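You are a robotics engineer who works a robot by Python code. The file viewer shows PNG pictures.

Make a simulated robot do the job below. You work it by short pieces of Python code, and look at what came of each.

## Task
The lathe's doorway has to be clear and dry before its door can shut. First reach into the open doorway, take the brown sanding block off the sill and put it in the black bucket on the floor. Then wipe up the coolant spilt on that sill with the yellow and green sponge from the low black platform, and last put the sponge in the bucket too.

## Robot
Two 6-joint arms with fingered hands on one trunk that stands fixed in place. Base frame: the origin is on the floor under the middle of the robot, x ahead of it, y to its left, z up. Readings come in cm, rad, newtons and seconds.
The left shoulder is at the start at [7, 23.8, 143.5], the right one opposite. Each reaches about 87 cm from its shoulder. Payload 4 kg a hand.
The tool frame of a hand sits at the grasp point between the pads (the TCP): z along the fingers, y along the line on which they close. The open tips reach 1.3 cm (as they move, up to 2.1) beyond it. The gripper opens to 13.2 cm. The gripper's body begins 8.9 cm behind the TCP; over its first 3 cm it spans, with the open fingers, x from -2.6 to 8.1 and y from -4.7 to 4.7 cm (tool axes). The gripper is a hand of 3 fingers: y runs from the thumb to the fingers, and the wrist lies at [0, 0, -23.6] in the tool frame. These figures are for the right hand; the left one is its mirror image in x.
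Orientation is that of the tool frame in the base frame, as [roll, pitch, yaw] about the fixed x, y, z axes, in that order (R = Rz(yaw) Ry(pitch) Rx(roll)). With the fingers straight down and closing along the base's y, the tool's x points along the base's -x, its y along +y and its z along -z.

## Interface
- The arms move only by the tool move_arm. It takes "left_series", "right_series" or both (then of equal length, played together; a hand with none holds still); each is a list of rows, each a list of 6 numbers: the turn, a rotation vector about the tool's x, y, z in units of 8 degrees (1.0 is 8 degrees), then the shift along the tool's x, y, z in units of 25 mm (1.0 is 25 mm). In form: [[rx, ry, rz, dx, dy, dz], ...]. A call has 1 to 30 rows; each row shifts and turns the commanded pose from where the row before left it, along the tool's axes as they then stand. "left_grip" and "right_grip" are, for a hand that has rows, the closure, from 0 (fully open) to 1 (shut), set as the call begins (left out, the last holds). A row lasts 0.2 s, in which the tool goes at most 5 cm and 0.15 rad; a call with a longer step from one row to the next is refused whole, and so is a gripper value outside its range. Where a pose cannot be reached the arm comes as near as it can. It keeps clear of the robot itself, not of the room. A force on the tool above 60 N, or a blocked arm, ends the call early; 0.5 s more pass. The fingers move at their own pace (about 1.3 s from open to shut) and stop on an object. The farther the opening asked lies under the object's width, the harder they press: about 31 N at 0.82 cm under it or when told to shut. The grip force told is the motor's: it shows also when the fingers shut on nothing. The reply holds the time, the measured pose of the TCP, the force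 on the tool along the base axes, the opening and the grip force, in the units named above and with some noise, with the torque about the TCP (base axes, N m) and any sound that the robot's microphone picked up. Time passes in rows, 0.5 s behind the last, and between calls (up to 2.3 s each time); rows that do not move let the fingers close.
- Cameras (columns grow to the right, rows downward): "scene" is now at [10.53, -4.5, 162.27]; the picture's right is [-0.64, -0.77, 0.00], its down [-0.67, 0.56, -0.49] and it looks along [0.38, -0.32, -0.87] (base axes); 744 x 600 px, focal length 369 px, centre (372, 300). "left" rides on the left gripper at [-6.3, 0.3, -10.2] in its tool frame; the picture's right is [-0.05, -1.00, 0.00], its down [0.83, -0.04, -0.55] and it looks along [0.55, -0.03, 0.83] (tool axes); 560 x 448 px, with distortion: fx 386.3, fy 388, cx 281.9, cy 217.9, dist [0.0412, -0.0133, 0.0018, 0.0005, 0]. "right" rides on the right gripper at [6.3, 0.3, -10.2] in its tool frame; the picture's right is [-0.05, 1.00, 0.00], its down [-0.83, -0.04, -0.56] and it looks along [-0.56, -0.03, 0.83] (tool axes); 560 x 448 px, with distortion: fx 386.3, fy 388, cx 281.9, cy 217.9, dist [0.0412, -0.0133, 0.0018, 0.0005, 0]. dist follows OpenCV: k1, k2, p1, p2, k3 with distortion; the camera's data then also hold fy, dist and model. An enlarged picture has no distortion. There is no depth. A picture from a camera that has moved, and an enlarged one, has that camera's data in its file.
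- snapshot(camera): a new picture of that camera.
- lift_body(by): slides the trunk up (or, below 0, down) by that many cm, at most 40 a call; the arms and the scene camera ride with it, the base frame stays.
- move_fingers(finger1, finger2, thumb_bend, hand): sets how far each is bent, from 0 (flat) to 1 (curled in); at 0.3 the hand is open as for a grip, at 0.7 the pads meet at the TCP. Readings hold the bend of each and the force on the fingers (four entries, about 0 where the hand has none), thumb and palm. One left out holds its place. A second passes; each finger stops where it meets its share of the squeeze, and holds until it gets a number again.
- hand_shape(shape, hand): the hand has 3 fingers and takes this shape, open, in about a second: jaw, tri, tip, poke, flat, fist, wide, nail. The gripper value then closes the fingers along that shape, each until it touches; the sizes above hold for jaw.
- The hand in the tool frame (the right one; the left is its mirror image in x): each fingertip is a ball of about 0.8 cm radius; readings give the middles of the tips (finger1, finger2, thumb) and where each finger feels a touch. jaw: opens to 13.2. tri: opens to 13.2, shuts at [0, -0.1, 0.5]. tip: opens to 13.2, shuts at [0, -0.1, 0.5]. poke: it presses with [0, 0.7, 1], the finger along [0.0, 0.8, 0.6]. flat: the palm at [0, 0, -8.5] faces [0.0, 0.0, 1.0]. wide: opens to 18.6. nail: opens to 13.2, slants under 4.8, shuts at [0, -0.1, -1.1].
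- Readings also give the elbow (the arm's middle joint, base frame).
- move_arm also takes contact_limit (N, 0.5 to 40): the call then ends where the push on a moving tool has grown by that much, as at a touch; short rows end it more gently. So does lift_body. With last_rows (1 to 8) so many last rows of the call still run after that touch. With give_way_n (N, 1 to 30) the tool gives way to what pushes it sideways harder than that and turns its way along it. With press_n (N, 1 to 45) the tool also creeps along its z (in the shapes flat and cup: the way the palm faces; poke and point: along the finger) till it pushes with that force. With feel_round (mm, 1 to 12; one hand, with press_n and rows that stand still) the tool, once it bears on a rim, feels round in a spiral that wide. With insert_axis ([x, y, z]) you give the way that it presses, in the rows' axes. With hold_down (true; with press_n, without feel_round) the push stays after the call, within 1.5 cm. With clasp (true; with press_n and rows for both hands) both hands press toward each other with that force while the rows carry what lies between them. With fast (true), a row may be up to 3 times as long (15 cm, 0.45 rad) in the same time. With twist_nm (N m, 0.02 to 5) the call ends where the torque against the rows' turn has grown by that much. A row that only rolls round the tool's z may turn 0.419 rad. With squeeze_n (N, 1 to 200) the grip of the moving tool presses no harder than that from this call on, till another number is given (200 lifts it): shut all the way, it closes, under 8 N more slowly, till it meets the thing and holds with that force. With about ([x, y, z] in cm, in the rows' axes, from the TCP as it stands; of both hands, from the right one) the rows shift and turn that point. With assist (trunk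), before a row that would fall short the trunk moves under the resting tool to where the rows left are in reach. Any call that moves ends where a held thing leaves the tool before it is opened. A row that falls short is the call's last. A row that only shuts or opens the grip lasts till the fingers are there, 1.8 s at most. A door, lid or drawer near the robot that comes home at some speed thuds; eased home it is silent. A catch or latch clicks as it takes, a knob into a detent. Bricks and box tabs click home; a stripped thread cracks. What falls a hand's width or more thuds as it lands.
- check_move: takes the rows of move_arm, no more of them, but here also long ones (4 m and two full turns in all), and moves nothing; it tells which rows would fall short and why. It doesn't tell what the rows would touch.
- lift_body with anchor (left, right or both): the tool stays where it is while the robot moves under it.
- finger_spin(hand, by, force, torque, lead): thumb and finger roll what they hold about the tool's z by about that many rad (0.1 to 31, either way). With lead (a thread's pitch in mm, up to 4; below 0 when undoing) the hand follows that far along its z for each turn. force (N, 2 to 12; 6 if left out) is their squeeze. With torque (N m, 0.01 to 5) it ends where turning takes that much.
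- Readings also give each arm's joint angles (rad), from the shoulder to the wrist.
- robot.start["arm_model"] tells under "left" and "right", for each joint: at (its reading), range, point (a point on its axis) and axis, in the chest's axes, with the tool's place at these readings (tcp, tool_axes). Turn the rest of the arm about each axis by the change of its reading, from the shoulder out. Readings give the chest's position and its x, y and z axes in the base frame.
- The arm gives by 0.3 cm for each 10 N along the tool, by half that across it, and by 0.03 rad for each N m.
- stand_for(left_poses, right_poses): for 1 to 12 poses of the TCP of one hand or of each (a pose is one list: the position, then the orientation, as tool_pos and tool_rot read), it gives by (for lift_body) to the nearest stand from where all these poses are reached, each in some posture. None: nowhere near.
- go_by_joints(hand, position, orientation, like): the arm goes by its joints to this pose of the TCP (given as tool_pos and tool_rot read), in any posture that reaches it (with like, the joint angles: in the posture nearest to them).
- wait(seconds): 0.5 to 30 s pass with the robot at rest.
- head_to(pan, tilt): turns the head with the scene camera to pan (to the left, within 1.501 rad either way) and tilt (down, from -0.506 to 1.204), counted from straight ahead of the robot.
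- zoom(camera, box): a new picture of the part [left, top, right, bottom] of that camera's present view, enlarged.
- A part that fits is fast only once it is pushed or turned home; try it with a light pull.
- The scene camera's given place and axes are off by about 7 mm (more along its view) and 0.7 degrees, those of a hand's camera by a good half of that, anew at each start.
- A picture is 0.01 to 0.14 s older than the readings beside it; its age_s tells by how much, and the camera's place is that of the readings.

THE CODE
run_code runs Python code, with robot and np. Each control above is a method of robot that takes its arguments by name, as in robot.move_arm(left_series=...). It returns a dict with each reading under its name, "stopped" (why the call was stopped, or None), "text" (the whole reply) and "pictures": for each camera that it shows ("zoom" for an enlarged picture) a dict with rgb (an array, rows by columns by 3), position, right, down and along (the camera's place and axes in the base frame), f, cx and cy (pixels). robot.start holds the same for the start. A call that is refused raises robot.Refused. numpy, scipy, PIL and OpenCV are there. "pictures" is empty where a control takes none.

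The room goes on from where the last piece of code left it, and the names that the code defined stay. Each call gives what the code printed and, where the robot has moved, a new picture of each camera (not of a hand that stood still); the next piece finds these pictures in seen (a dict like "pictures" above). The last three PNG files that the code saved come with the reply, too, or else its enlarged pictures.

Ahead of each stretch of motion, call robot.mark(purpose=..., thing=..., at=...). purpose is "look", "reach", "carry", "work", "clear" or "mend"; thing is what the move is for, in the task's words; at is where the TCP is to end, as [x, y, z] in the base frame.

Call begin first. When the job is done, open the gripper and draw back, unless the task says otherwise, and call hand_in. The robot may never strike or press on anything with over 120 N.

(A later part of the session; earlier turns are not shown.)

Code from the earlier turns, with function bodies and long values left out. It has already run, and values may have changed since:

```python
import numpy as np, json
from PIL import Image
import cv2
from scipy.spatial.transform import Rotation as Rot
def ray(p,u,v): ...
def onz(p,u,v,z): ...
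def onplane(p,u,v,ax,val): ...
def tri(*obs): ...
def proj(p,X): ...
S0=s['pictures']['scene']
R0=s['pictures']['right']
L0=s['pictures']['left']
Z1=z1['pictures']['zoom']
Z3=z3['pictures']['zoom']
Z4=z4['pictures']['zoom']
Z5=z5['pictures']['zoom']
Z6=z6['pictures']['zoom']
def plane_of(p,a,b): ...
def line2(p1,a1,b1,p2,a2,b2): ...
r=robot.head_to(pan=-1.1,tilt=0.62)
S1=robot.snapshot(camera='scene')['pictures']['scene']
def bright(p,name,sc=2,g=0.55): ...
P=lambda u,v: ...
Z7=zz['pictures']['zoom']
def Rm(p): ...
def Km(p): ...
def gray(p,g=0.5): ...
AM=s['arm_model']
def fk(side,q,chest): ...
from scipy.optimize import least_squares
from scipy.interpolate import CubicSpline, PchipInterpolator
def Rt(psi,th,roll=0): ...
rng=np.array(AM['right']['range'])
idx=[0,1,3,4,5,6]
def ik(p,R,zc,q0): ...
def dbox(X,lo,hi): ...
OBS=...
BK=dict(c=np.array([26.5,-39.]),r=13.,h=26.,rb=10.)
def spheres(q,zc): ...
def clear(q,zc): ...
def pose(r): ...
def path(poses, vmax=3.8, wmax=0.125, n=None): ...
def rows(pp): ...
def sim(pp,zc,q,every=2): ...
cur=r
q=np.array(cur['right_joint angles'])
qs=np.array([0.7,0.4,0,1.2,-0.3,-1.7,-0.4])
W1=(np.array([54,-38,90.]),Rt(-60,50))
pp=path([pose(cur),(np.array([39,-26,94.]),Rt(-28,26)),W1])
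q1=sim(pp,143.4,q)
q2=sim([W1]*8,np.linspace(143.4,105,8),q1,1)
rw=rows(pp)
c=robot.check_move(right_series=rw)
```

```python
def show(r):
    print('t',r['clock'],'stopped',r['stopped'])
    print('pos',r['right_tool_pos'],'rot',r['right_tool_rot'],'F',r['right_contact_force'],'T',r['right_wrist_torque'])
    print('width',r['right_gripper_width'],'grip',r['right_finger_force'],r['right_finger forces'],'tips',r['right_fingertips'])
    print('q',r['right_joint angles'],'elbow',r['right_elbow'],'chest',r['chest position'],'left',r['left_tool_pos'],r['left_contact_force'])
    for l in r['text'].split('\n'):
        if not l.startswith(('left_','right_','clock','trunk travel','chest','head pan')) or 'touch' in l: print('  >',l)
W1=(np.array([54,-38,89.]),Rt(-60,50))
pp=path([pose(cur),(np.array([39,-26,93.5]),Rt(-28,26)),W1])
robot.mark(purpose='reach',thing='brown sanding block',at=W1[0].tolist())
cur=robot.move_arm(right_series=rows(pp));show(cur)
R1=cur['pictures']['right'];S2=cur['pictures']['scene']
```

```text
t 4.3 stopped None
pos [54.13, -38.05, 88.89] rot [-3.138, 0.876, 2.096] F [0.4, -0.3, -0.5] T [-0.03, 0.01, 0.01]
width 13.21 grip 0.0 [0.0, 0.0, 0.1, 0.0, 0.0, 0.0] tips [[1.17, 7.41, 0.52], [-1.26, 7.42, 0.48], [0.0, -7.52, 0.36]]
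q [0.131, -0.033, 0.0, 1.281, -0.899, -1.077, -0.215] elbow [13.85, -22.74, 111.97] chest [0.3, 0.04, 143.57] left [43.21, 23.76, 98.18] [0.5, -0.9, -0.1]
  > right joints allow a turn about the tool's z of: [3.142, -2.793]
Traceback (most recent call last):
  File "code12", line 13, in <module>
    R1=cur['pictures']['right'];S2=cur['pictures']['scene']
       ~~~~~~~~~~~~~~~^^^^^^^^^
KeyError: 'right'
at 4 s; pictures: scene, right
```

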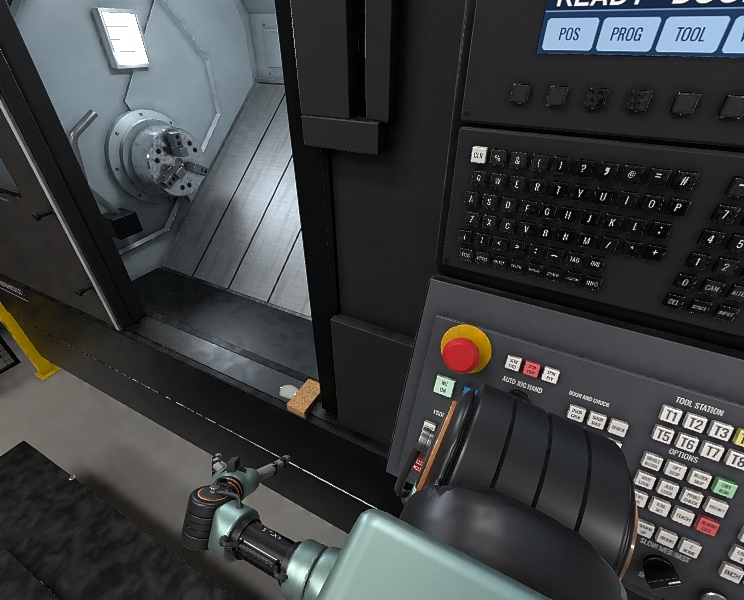

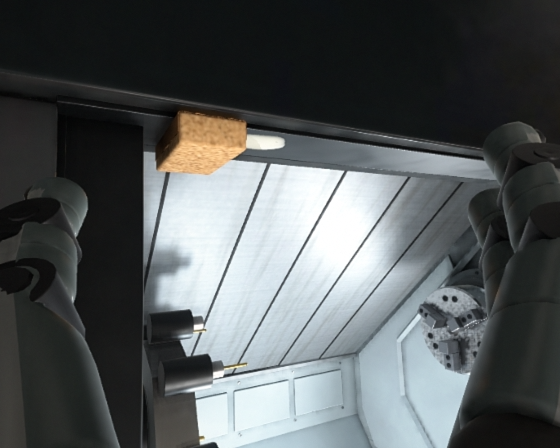

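```python
R1=seen['right'];S2=seen['scene']
Z8=robot.zoom(camera='right',box=[130,70,300,206])['pictures']['zoom'];bright(Z8,'z8.png',2,0.7)
Z9=robot.zoom(camera='scene',box=[370,380,530,510])['pictures']['zoom'];bright(Z9,'z9.png',1.5)
Z10=robot.zoom(camera='scene',box=[600,484,744,600])['pictures']['zoom'];bright(Z10,'z10.png',1)
```

```text
at 4 s; pictures: z8.png, z9.png, z10.png
```

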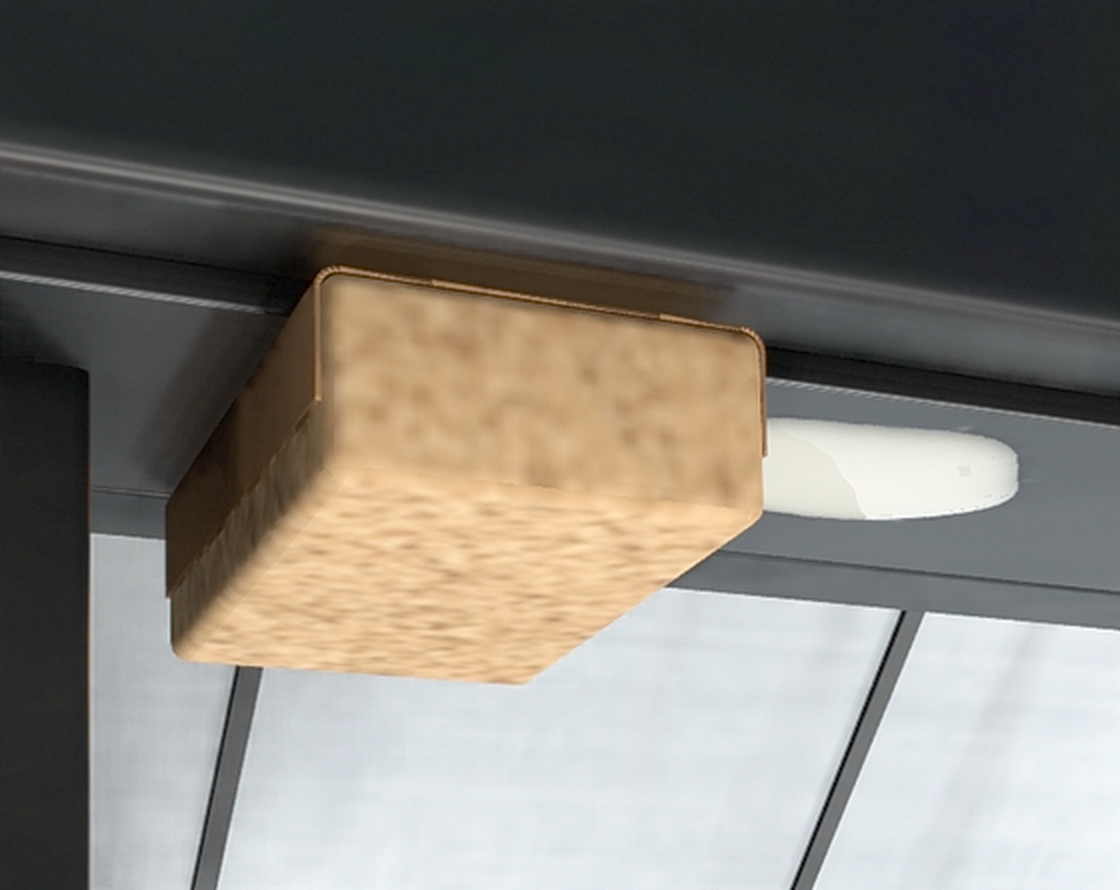

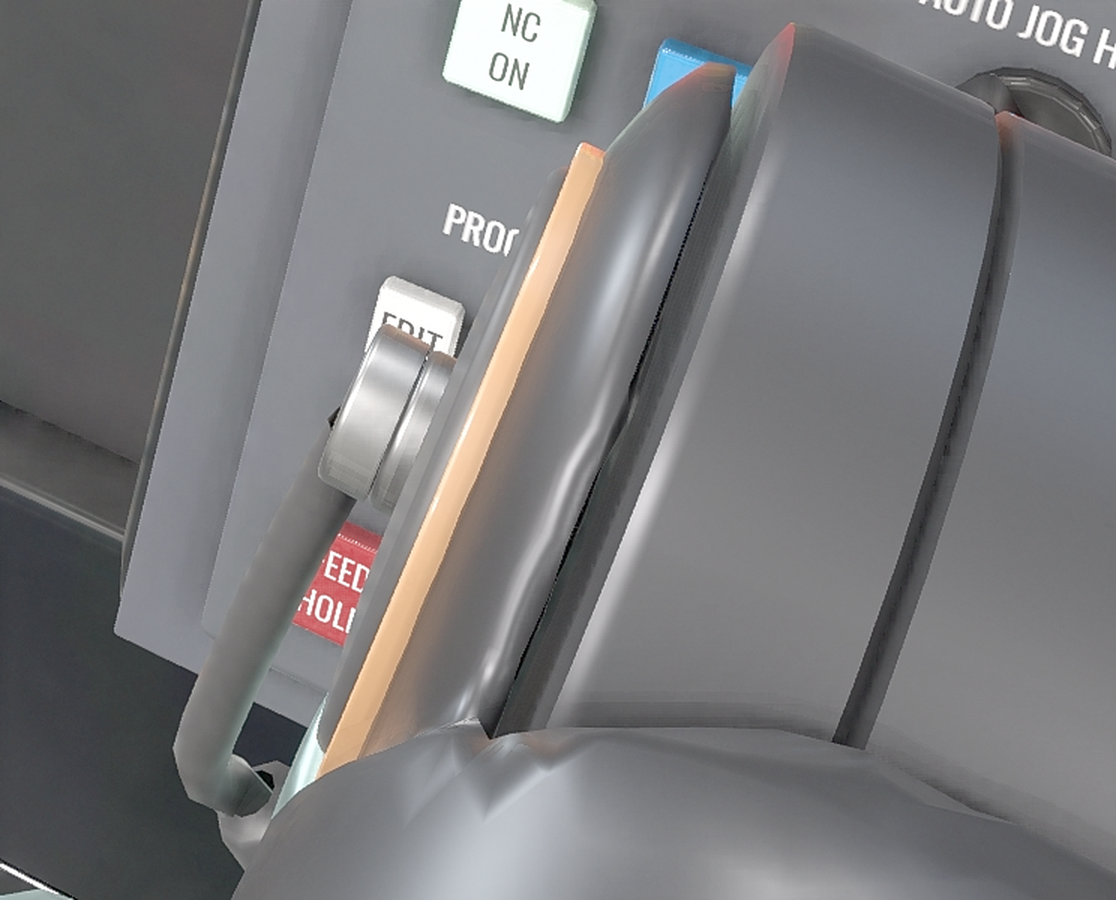

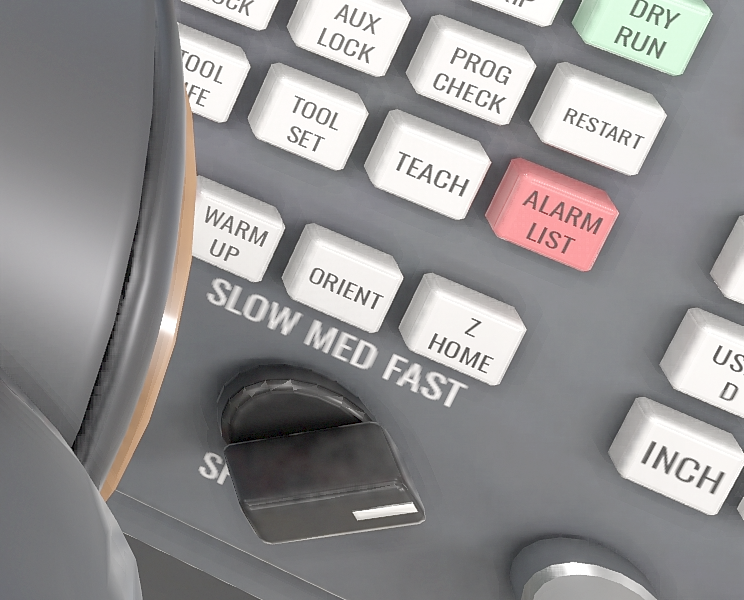

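```python
def D(uv,k): return ((uv[0]+0.5)/k-0.5,(uv[1]+0.5)/k-0.5)
F={'fb-x':((340,445),(511,680),(320,268)),'fb+x':((252,372),(334,598),(764,332)),'ft-x':((343,412),(503,618),(330,468)),'ft+x':((256,336),(326,538),(762,515)),'bt+x':((416,231),(545,286),(526,685)),'post':((447,422),(679,576),(88,372))}
for k,(a,b,c) in F.items(): print(k,tri((Z1,*a),(Z7,*D(b,1.5)),(Z8,*D(c,2))))
print('plate corner',tri((Z1,501,538),(Z7,*D((824,750),1.5)),(R1,58,101)))
robot.mark(purpose='reach',thing='brown sanding block',at=W1[0].tolist())
cur=robot.lift_body(by=-38,anchor='right');show(cur)
```

```text
fb-x (array([ 55.74, -58.47,  78.31]), [0.27, 0.28, 0.08])
fb+x (array([ 61.81, -58.36,  78.38]), [0.18, 0.28, 0.2])
ft-x (array([ 55.81, -58.5 ,  80.82]), [0.16, 0.18, 0.03])
ft+x (array([ 61.78, -58.45,  80.91]), [0.13, 0.26, 0.23])
bt+x (array([ 61.78, -69.15,  80.94]), [0.17, 0.23, 0.14])
post (array([ 53.64, -63.69,  78.13]), [0.24, 0.2, 0.07])
plate corner (array([ 47.01, -60.78,  77.91]), [0.24, 0.24, 0.14])
t 10.4 stopped None
pos [54.08, -37.95, 88.96] rot [3.141, 0.876, 2.095] F [0.4, -0.1, -0.6] T [0.06, -0.03, 0.01]
width 13.21 grip 0.1 [0.1, 0.0, 0.0, 0.0, 0.0, 0.1] tips [[1.17, 7.41, 0.52], [-1.26, 7.42, 0.48], [0.0, -7.52, 0.36]]
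q [0.513, -0.077, 0.0, 2.063, -0.859, -1.883, -1.079] elbow [25.57, -21.46, 79.34] chest [0.28, -0.03, 105.52] left [43.26, 23.79, 60.21] [0.3, -0.1, -0.1]
at 10 s; pictures: scene, left
```

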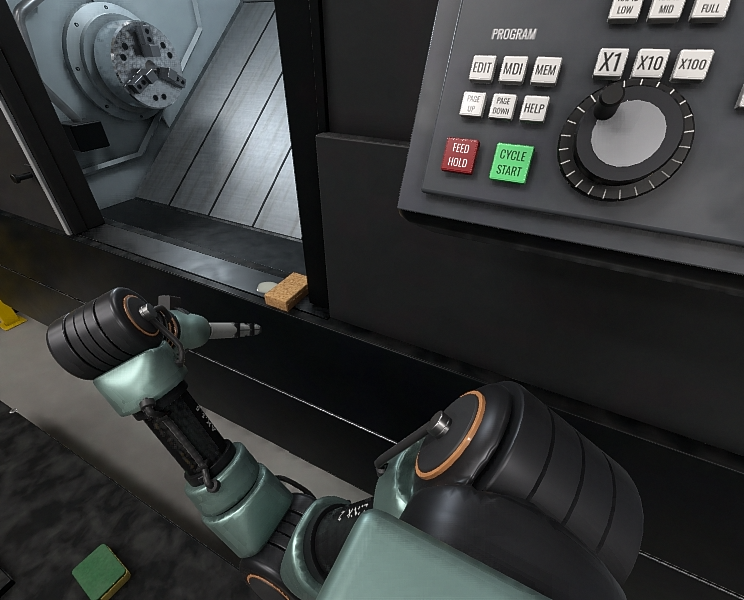

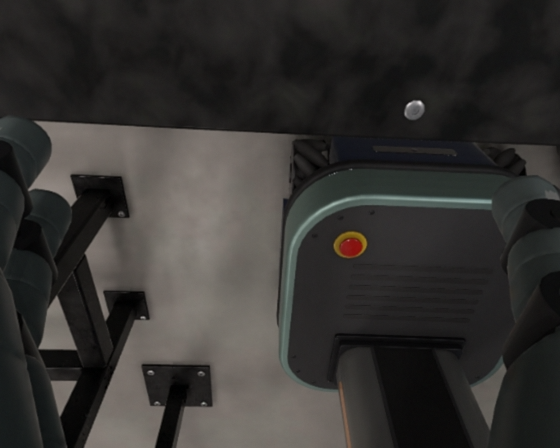

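```python
S3=seen['scene'];L1=seen['left']
Z11=robot.zoom(camera='scene',box=[225,255,335,345])['pictures']['zoom'];bright(Z11,'z11.png',1.5)
Z12=robot.zoom(camera='scene',box=[50,520,150,600])['pictures']['zoom'];bright(Z12,'z12.png',1)
bright(S3,'sc.png')
print('panel corner',tri((S3,398,208),(S1,*P(773,938))),tri((S3,461,155),(S1,*P(815,922))))
print('cover corner',tri((S3,316,137),(S1,*P(664,635))))
```

```text
panel corner (array([ 20.47, -34.45, 116.93]), [0.02, 0.02]) (array([ 16.77, -34.38, 121.49]), [0.72, 0.72])
cover corner (array([ 47.31, -62.49, 114.48]), [0.16, 0.16])
at 10 s; pictures: z11.png, z12.png, sc.png
```

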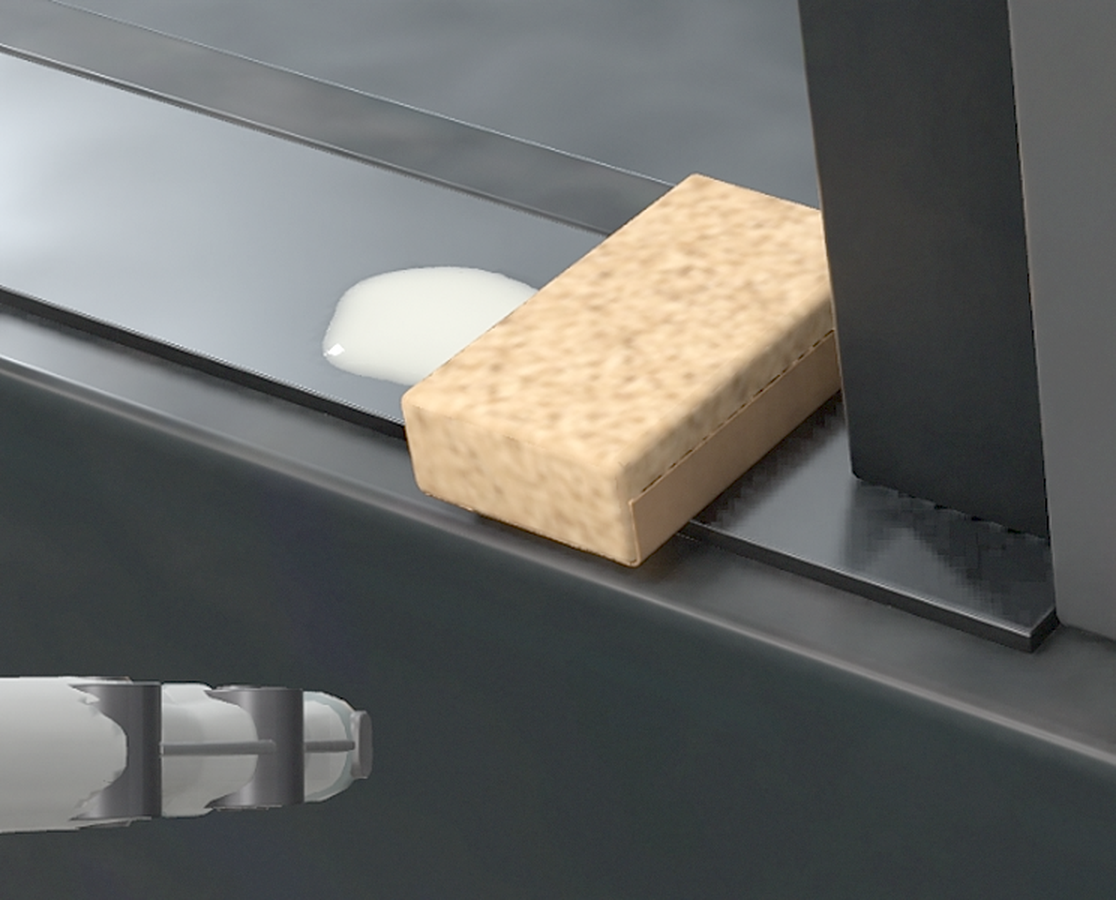

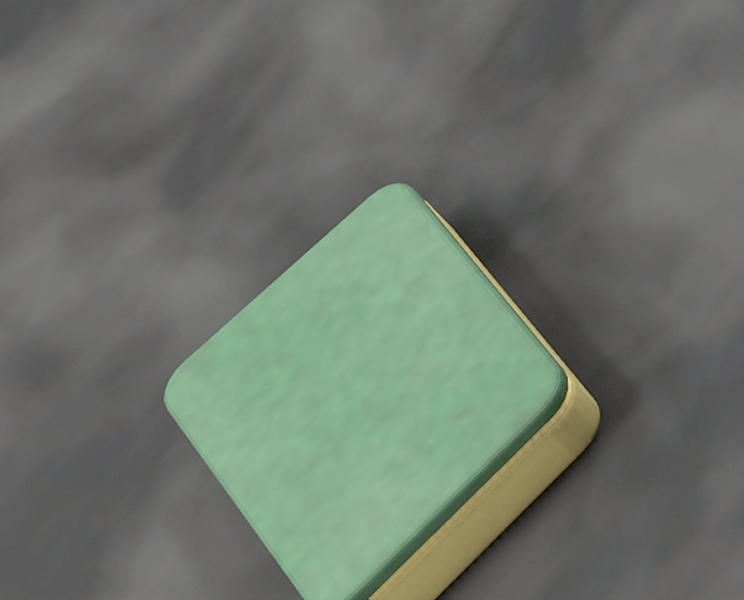

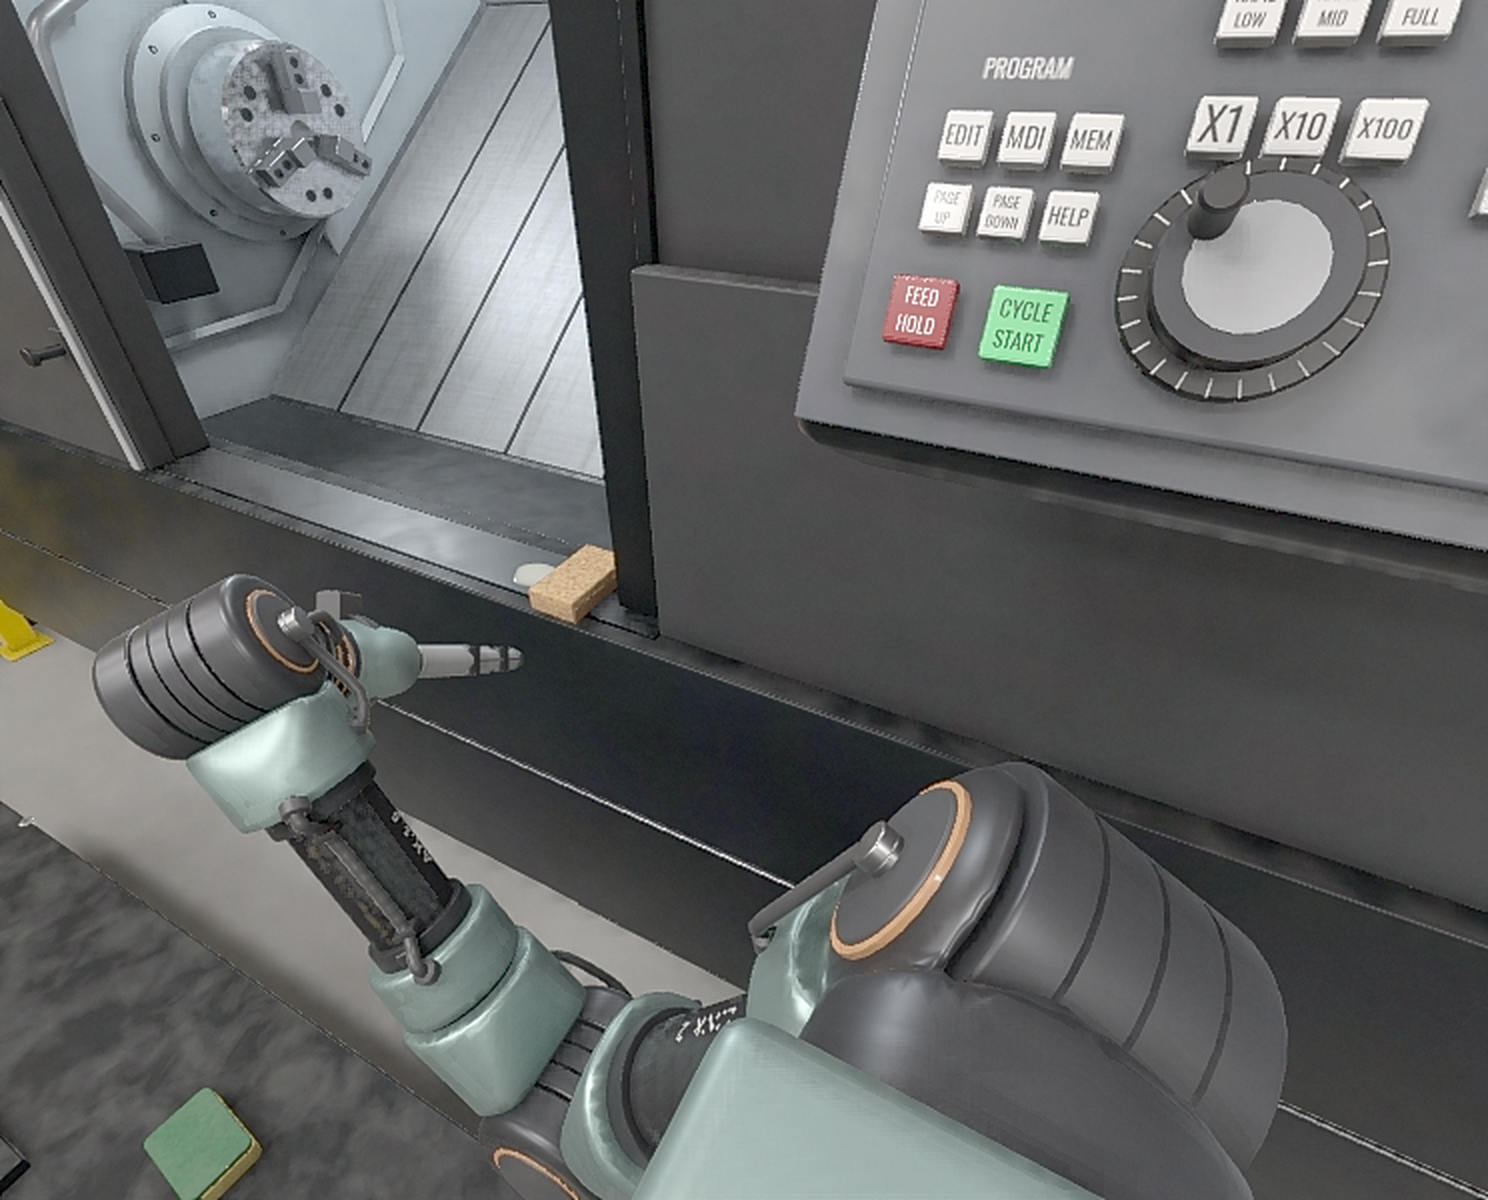

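```python
OB={
'fb-x':[('s',Z1,(340,445)),('s',Z7,D((511,680),1.5)),('r',Z8,D((320,268),2)),('s',Z11,D((637,568),1.5))],
'fb+x':[('s',Z1,(252,372)),('s',Z7,D((334,598),1.5)),('r',Z8,D((764,332),2)),('s',Z11,D((416,490),1.5))],
'ft-x':[('s',Z1,(343,412)),('s',Z7,D((503,618),1.5)),('r',Z8,D((330,468),2)),('s',Z11,D((621,468),1.5))],
'ft+x':[('s',Z1,(256,336)),('s',Z7,D((326,538),1.5)),('r',Z8,D((762,515),2)),('s',Z11,D((403,397),1.5))],
'bt+x':[('s',Z1,(416,231)),('s',Z7,D((545,286),1.5)),('r',Z8,D((526,685),2)),('s',Z11,D((694,173),1.5))],
'post':[('s',Z1,(447,422)),('s',Z7,D((679,576),1.5)),('r',Z8,D((88,372),2)),('s',Z11,D((853,476),1.5))],
'plate':[('s',Z1,(501,538)),('s',Z7,D((824,750),1.5)),('r',R1,(58,101)),('s',Z11,D((1032,634),1.5))],
'bolt1':[('s',S0,(354.3,400.5)),('r',Z5,(516,286)),('l',Z6,(478,51))],
'bolt2':[('s',S0,(274.7,470.3)),('r',R0,(465,98.3)),('l',Z6,(12,40)),('l',L1,(414.5,110))],
'bolt3':[('s',S0,P(437,450)),('s',S1,P(145,955)),('r',R0,P(597,817)),('s',S3,P(27,821))],
'bolt4':[('s',S0,P(426,664)),('r',R0,P(788,620))],
'bolt5':[('s',S0,P(339,540)),('r',R0,P(765,785))],
'spA':[('s',Z3,(356,184)),('r',Z4,(188,333)),('s',Z12,(399,184))],
'spB':[('s',Z3,(235,251)),('r',Z4,(342,338)),('s',Z12,(166,396))],
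'spC':[('s',Z3,(446,340)),('r',Z4,(216,149)),('s',Z12,(562,384))],
'spD':[('s',Z3,(320,410)),('r',Z4,(377,155))],
'estopbase':[('l',L0,P(650,285)),('l',L1,(350,245))],
}
p_,R_=pose(cur);KN=[('s',Z11,D((338,745),1.5),p_+R_@[0,-7.52,0.36],0.2)]
FL=[('r',Z5,(38,0)),('r',Z5,(100,230)),('r',Z5,(157,444))]
def adj(p,x):
    q=dict(p);R=Rm(p);R2=R@Rot.from_rotvec(x[3:]).as_matrix()
    q['position']=np.array(p['position'])+R@x[:3];q['right'],q['down'],q['along']=R2.T;return q
ci={'s':0,'r':1,'l':2}
SIG=np.array([[.4,.4,.7,.008,.008,.008],[.25,.25,.4,.005,.005,.005],[.25,.25,.4,.005,.005,.005]])
def ba():
    names=list(OB);X0=np.array([tri(*[(p,*uv) for _,p,uv in OB[n]])[0] for n in names])
    def f(v):
        c=v[:18].reshape(3,6);X=v[18:].reshape(-1,3);res=[(c/SIG).ravel()]
        for n,x in zip(names,X):
            for k,p,uv in OB[n]:
                o,d=ray(adj(p,c[ci[k]]),*uv);L=np.linalg.norm(x-o);res.append(np.cross(x-o,d)/(0.06+0.0012*L))
        for k,p,uv,x,sg in KN:
            o,d=ray(adj(p,c[ci[k]]),*uv);res.append(np.cross(x-o,d)/sg)
        g=dict(zip(names,X))
        res.append(np.array([g['bolt1'][2]-g['bolt2'][2],g['bolt4'][2]-g['bolt5'][2],g['plate'][2]-g['post'][2],g['spA'][2]-g['spC'][2],g['spB'][2]-g['spD'][2],g['spA'][2]-g['spB'][2]])/0.15)
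        return np.concatenate(res)
    r=least_squares(f,np.r_[np.zeros(18),X0.ravel()],x_scale=np.r_[SIG.ravel(),np.ones(X0.size)])
    return r.x[:18].reshape(3,6),dict(zip(names,r.x[18:].reshape(-1,3))),r
C,G,rr=ba();print(C[:,:3],np.degrees(C[:,3:]),'rms',np.sqrt(np.mean(rr.fun**2)))
for k,v in G.items(): print(k,v)
cs=lambda p:adj(p,C[0]);cr=lambda p:adj(p,C[1]);cl=lambda p:adj(p,C[2])
zs_=G['post'][2]
print('spill',[onz(cs(Z11),*D(uv,1.5),zs_) for uv in [(323,350),(360,285),(450,266),(538,289),(410,384)]])
print('plate edges',[onz(cs(Z11),*D(uv,1.5),zs_) for uv in [(0,288),(403,422),(0,47),(608,234)]],'ledge',[onz(cs(Z11),*D(uv,1.5),zs_-0.6) for uv in [(0,358),(1115,755),(670,184)]])
```

```text
[[ 0.11 -0.38  0.61]
 [ 0.34  0.04 -0.25]
 [-0.01 -0.    0.16]] [[-0.04 -0.05 -0.11]
 [ 0.15  0.15  0.19]
 [-0.1   0.2   0.13]] rms 0.3054438948977519
fb-x [ 56.23 -59.05  77.82]
fb+x [ 62.39 -58.94  77.89]
ft-x [ 56.3  -59.06  80.45]
ft+x [ 62.3  -58.99  80.51]
bt+x [ 62.29 -69.7   80.6 ]
post [ 54.14 -64.34  77.65]
plate [ 47.36 -61.29  77.58]
bolt1 [ 39.33 -20.97  35.54]
bolt2 [38.36 11.34 35.54]
bolt3 [139.12 -23.29  35.2 ]
bolt4 [92.9   3.53 36.49]
bolt5 [129.38   3.67  36.49]
spA [ 77.1  -13.25  38.2 ]
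spB [77.72 -7.11 38.2 ]
spC [ 68.07 -12.27  38.2 ]
spD [68.75 -6.16 38.19]
estopbase [14.92 12.08 25.31]
spill [array([ 68.59, -62.65,  77.65]), array([ 69.75, -65.31,  77.65]), array([ 68.33, -67.04,  77.65]), array([ 65.69, -67.21,  77.65]), array([ 65.75, -62.48,  77.65])]
plate edges [array([ 77.61, -61.09,  77.65]), array([ 64.84, -61.16,  77.65]), array([ 86.67, -70.11,  77.65]), array([ 65.75, -70.07,  77.65])] ledge [array([ 76.08, -59.38,  77.05]), array([ 43.9 , -59.12,  77.05]), array([ 66.51, -73.53,  77.05])]
at 10 s; pictures: none, as the robot has not moved
```

```python
OBS.update({'panelLo':([-60,-70,115.5],[20.7,-34,125]),'front':([-100,-73.5,0],[250,-58.8,77.7]),'cover':([-100,-75,77],[47.6,-62,200]),'post':([-100,-72,77],[54.2,-64,200]),'platform':([35,-25.5,0],[170,90,35.5])})
Rb=Rt(-90,36);Tb=np.array([59.3,-62.2,79.45]);Gb=Tb-1.3*Rb[:,2];Pb=Gb-5.5*Rb[:,2]+[0,1,-0.5]
print(Gb,Pb)
q=np.array(cur['right_joint angles']);zc=cur['chest position'][2]
pp=path([pose(cur),(np.array([58,-49,86.3]),Rt(-80,46)),(Pb,Rt(-90,39))]);q1=sim(pp,zc,q,1)
q2=sim(path([pp[-1],(Gb,Rb)]),zc,q1,1)
```

```text
[ 59.3  -61.44  80.5 ] [ 59.3  -57.2   84.45]
0 [ 54.1 -38.   89. ] 106 [ 0.51 -0.08  2.06 -0.86 -1.88 -1.08] err 0.0 [(13.1, 'panelLo', 'upper'), (21.8, 'panelMid', 'upper')]
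1 [ 54.6 -39.   88.7] 106 [ 0.53 -0.04  2.01 -0.84 -1.89 -1.03] err 0.0 [(12.9, 'panelLo', 'upper'), (21.7, 'panelMid', 'upper')]
2 [ 55.5 -41.2  88.2] 106 [ 0.57  0.04  1.92 -0.8  -1.92 -0.93] err 0.0 [(12.5, 'panelLo', 'upper'), (21.3, 'panelMid', 'upper')]
3 [ 56.7 -44.2  87.4] 106 [ 0.63  0.13  1.79 -0.73 -1.94 -0.81] err 0.0 [(12.0, 'panelLo', 'upper'), (20.9, 'panelMid', 'upper')]
4 [ 57.6 -47.3  86.7] 106 [ 0.68  0.21  1.66 -0.66 -1.95 -0.71] err 0.0 [(11.5, 'panelLo', 'upper'), (19.6, 'cover', 'hand')]
5 [ 58.3 -50.5  86. ] 106 [ 0.73  0.28  1.53 -0.58 -1.95 -0.61] err 0.0 [(10.9, 'panelLo', 'upper'), (17.1, 'cover', 'hand')]
6 [ 58.9 -53.7  85.2] 106 [ 0.79  0.35  1.39 -0.49 -1.93 -0.54] err 0.0 [(10.4, 'panelLo', 'upper'), (13.9, 'post', 'hand')]
7 [ 59.2 -56.1  84.7] 106 [ 0.84  0.4   1.28 -0.43 -1.9  -0.49] err 0.0 [(10.0, 'panelLo', 'upper'), (11.4, 'post', 'hand')]
8 [ 59.3 -57.2  84.5] 106 [ 0.87  0.42  1.22 -0.4  -1.89 -0.47] err 0.0 [(9.8, 'panelLo', 'upper'), (10.2, 'post', 'hand')]
0 [ 59.3 -57.2  84.5] 106 [ 0.87  0.42  1.22 -0.4  -1.89 -0.47] err 0.0 [(9.8, 'panelLo', 'upper'), (10.2, 'post', 'hand')]
1 [ 59.3 -58.   83.7] 106 [ 0.87  0.44  1.2  -0.37 -1.87 -0.47] err 0.0 [(9.4, 'post', 'hand'), (9.7, 'panelLo', 'upper')]
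2 [ 59.3 -59.3  82.5] 106 [ 0.86  0.46  1.16 -0.33 -1.83 -0.45] err 0.0 [(8.0, 'post', 'hand'), (9.6, 'panelLo', 'upper')]
3 [ 59.3 -60.6  81.2] 106 [ 0.86  0.49  1.11 -0.29 -1.79 -0.44] err 0.0 [(6.7, 'post', 'hand'), (9.0, 'front', 'hand')]
4 [ 59.3 -61.4  80.5] 106 [ 0.87  0.5   1.07 -0.27 -1.76 -0.44] err 0.0 [(5.9, 'post', 'hand'), (8.1, 'front', 'hand')]
at 10 s; pictures: none, as the robot has not moved
```

```python
robot.mark(purpose='reach',thing='brown sanding block',at=Pb.round(1).tolist())
cur=robot.move_arm(right_series=rows(pp),right_grip=0.33);show(cur)
R2=robot.snapshot(camera='right')['pictures']['right'];S4=robot.snapshot(camera='scene')['pictures']['scene']
Z13=robot.zoom(camera='scene',box=[205,225,345,338])['pictures']['zoom']
def overlay(p,pts,name,sc=2,g=0.6):
    a=((p['rgb']/255.)**g*255).astype('uint8');a=cv2.resize(a,None,fx=sc,fy=sc,interpolation=cv2.INTER_CUBIC)
    for u,v in proj(p,pts): cv2.drawMarker(a,(int((u+.5)*sc),int((v+.5)*sc)),(255,0,0),cv2.MARKER_CROSS,14,1)
    Image.fromarray(a).save(name)
p_,R_=pose(cur);tips=[p_+R_@t for t in np.array(cur['right_fingertips'])]
pts=[G[k] for k in ['fb-x','fb+x','ft-x','ft+x','bt+x','post']]+tips
overlay(cr(R2),pts,'r.png');overlay(cs(Z13),pts,'z.png',1.5);print(np.array(tips))
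```

```text
t 13.0 stopped None
pos [59.22, -57.09, 84.32] rot [-3.141, 0.674, 1.571] F [0.6, 0.0, 0.9] T [0.03, 0.01, 0.02]
width 8.73 grip 0.1 [0.0, 0.0, 0.1, 0.0, 0.1, 0.0] tips [[1.29, 5.19, 0.56], [-1.23, 5.18, 0.6], [0.03, -5.31, 0.35]]
q [0.866, 0.421, 0.0, 1.232, -0.394, -1.897, -0.473] elbow [31.16, -36.9, 89.31] chest [0.28, -0.05, 105.7] left [43.25, 23.74, 60.18] [-0.4, -0.5, 0.6]
  > right joints allow a turn about the tool's z of: [3.491, -2.443]
[[ 64.41 -56.43  83.07]
 [ 64.4  -58.43  84.62]
 [ 53.91 -57.28  84.03]]
at 13 s; pictures: scene, right, r.png, z.png
```

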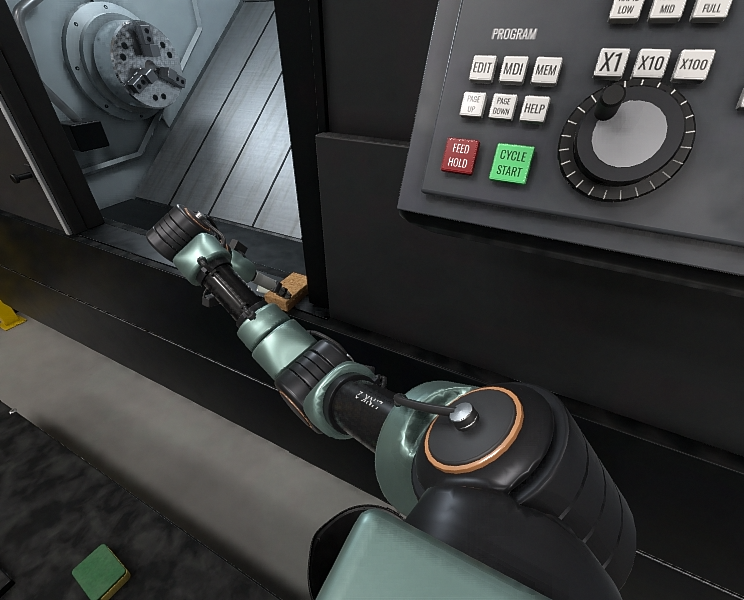

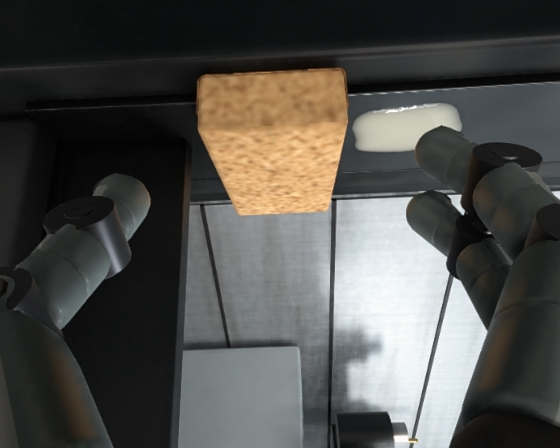

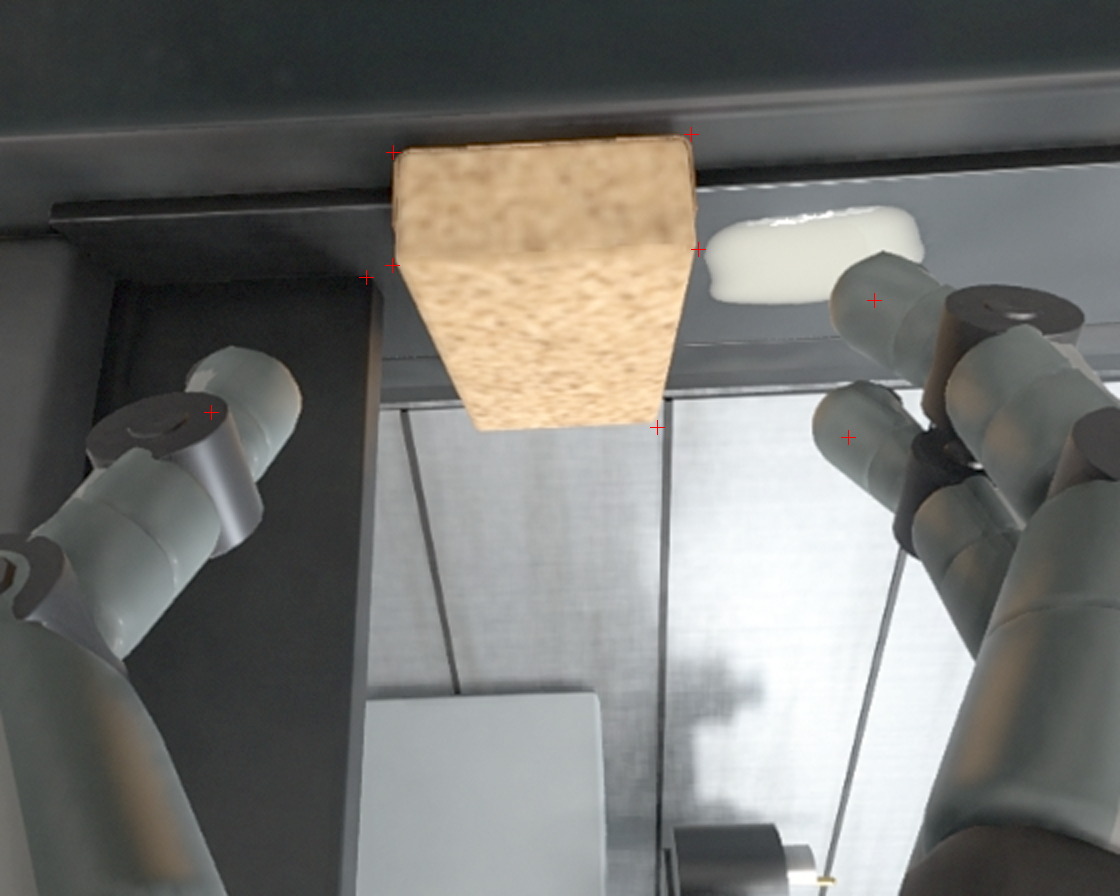

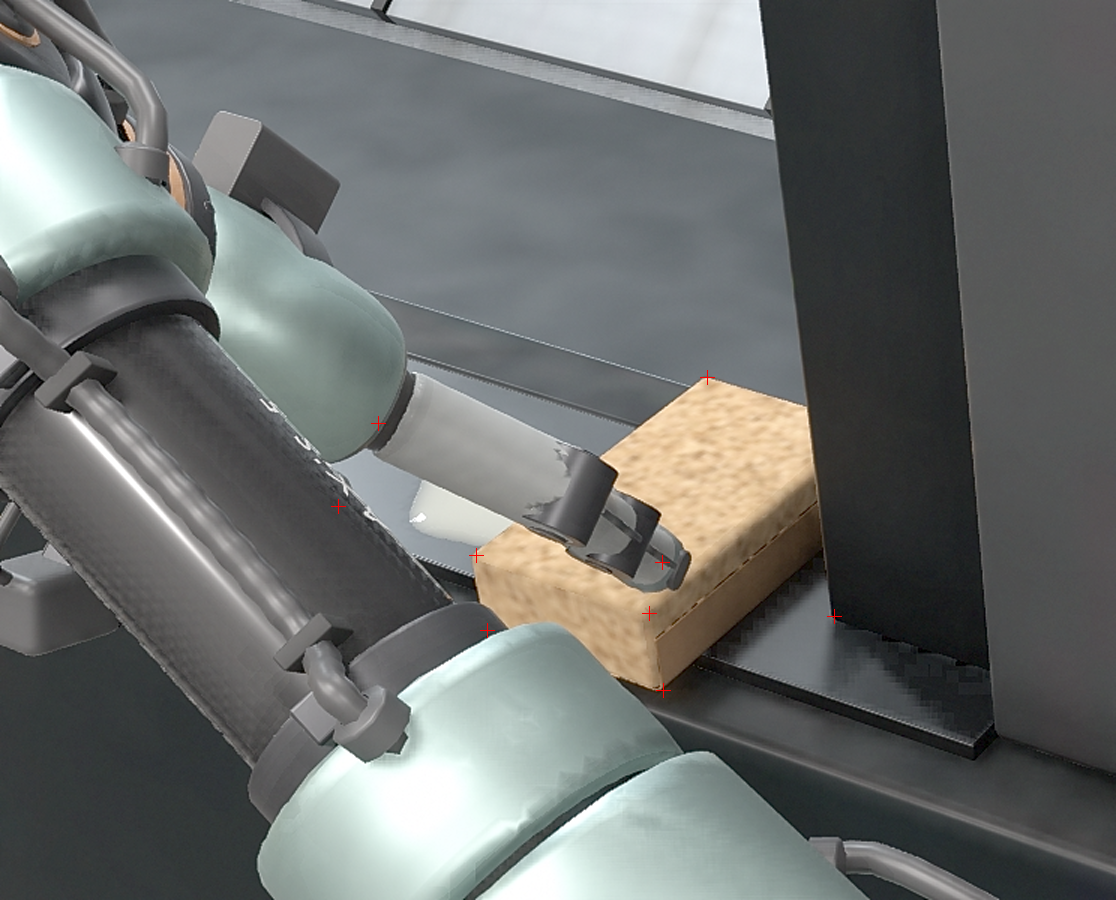

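```python
print('spill',[onz(cr(R2),*P(*uv),77.75) for uv in [(706,255),(730,225),(800,212),(895,207),(922,240),(830,300),(712,297)]])
Tb=np.array([59.3,-62.1,79.5]);Gb=Tb-0.5*Rb[:,2];print(Gb)
robot.mark(purpose='reach',thing='brown sanding block',at=Gb.round(1).tolist())
cur=robot.move_arm(right_series=rows(path([pose(cur),(Gb,Rb)],vmax=2.5)),contact_limit=8);show(cur)
if not cur['stopped']:
    cur=robot.move_arm(right_series=[[0]*6],right_grip=1.0,squeeze_n=16);show(cur)
```

```text
spill [array([ 63.37, -63.96,  77.75]), array([ 63.78, -62.59,  77.75]), array([ 65.4 , -62.2 ,  77.75]), array([ 67.67, -62.23,  77.75]), array([ 68.94, -63.83,  77.75]), array([ 67.48, -66.96,  77.75]), array([ 63.87, -66.36,  77.75])]
[ 59.3  -61.81  79.9 ]
t 16.1 stopped None
pos [59.35, -61.78, 80.0] rot [-3.137, 0.636, 1.571] F [0.3, 0.6, -0.7] T [-0.01, -0.01, 0.0]
width 8.73 grip 0.0 [0.0, 0.1, 0.0, 0.1, 0.0, 0.0] tips [[1.29, 5.19, 0.56], [-1.23, 5.18, 0.6], [0.03, -5.31, 0.35]]
q [0.864, 0.501, 0.0, 1.063, -0.278, -1.747, -0.438] elbow [30.56, -39.51, 89.68] chest [0.28, -0.06, 105.7] left [43.25, 23.74, 60.18] [-0.1, 0.8, 0.9]
  > right joints allow a turn about the tool's z of: [3.316, -2.443]
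t 18.2 stopped None
pos [59.35, -61.77, 79.98] rot [-3.133, 0.635, 1.572] F [-0.9, -0.5, 0.2] T [0.0, -0.04, -0.01]
width 5.62 grip 16.1 [7.5, 7.5, 0.0, 0.1, 14.9, 0.0] tips [[1.19, 3.52, 0.42], [-1.19, 3.5, 0.52], [0.08, -3.81, 0.41]]
q [0.864, 0.501, 0.0, 1.063, -0.278, -1.749, -0.438] elbow [30.56, -39.51, 89.68] chest [0.28, -0.07, 105.7] left [43.25, 23.74, 60.18] [-0.6, -0.4, -0.7]
  > right_touch: [[1.22, 2.98, 0.58], [-1.13, 3.01, 0.57], [0.05, -3.21, 0.42]]
  > right joints allow a turn about the tool's z of: [3.316, -2.443]
at 18 s; pictures: scene, right
```

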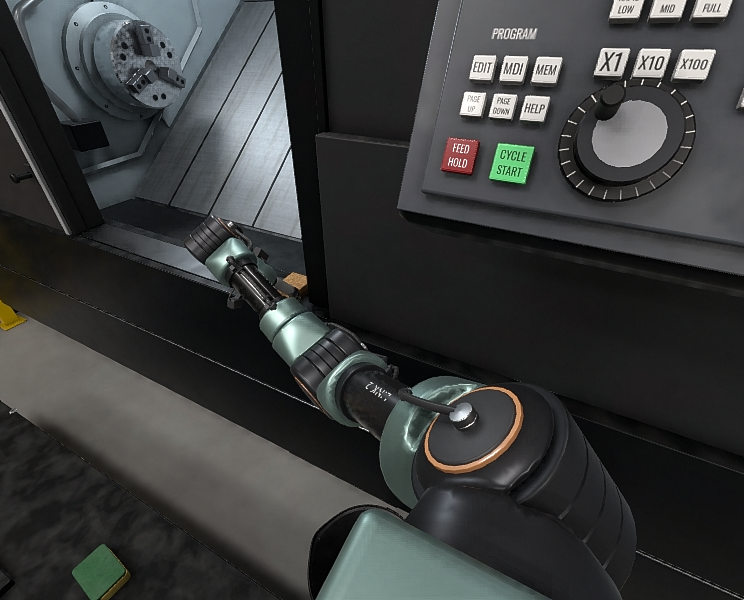

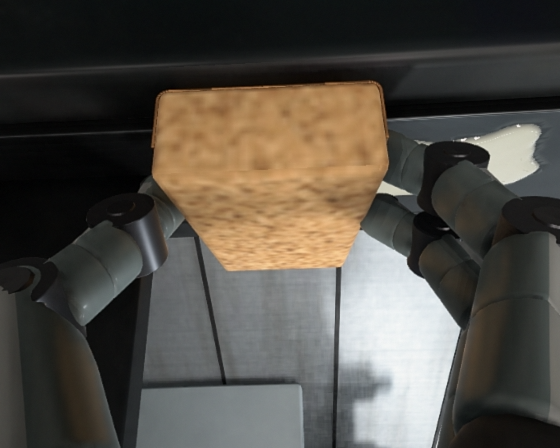

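```python
Z14=robot.zoom(camera='scene',box=[280,487,420,600])['pictures']['zoom'];bright(Z14,'z14.png',1,0.5)
bright(Z5,'z5.png',2,0.45);bright(Z6,'z6.png',2,0.45)
```

```text
at 18 s; pictures: z14.png, z5.png, z6.png
```

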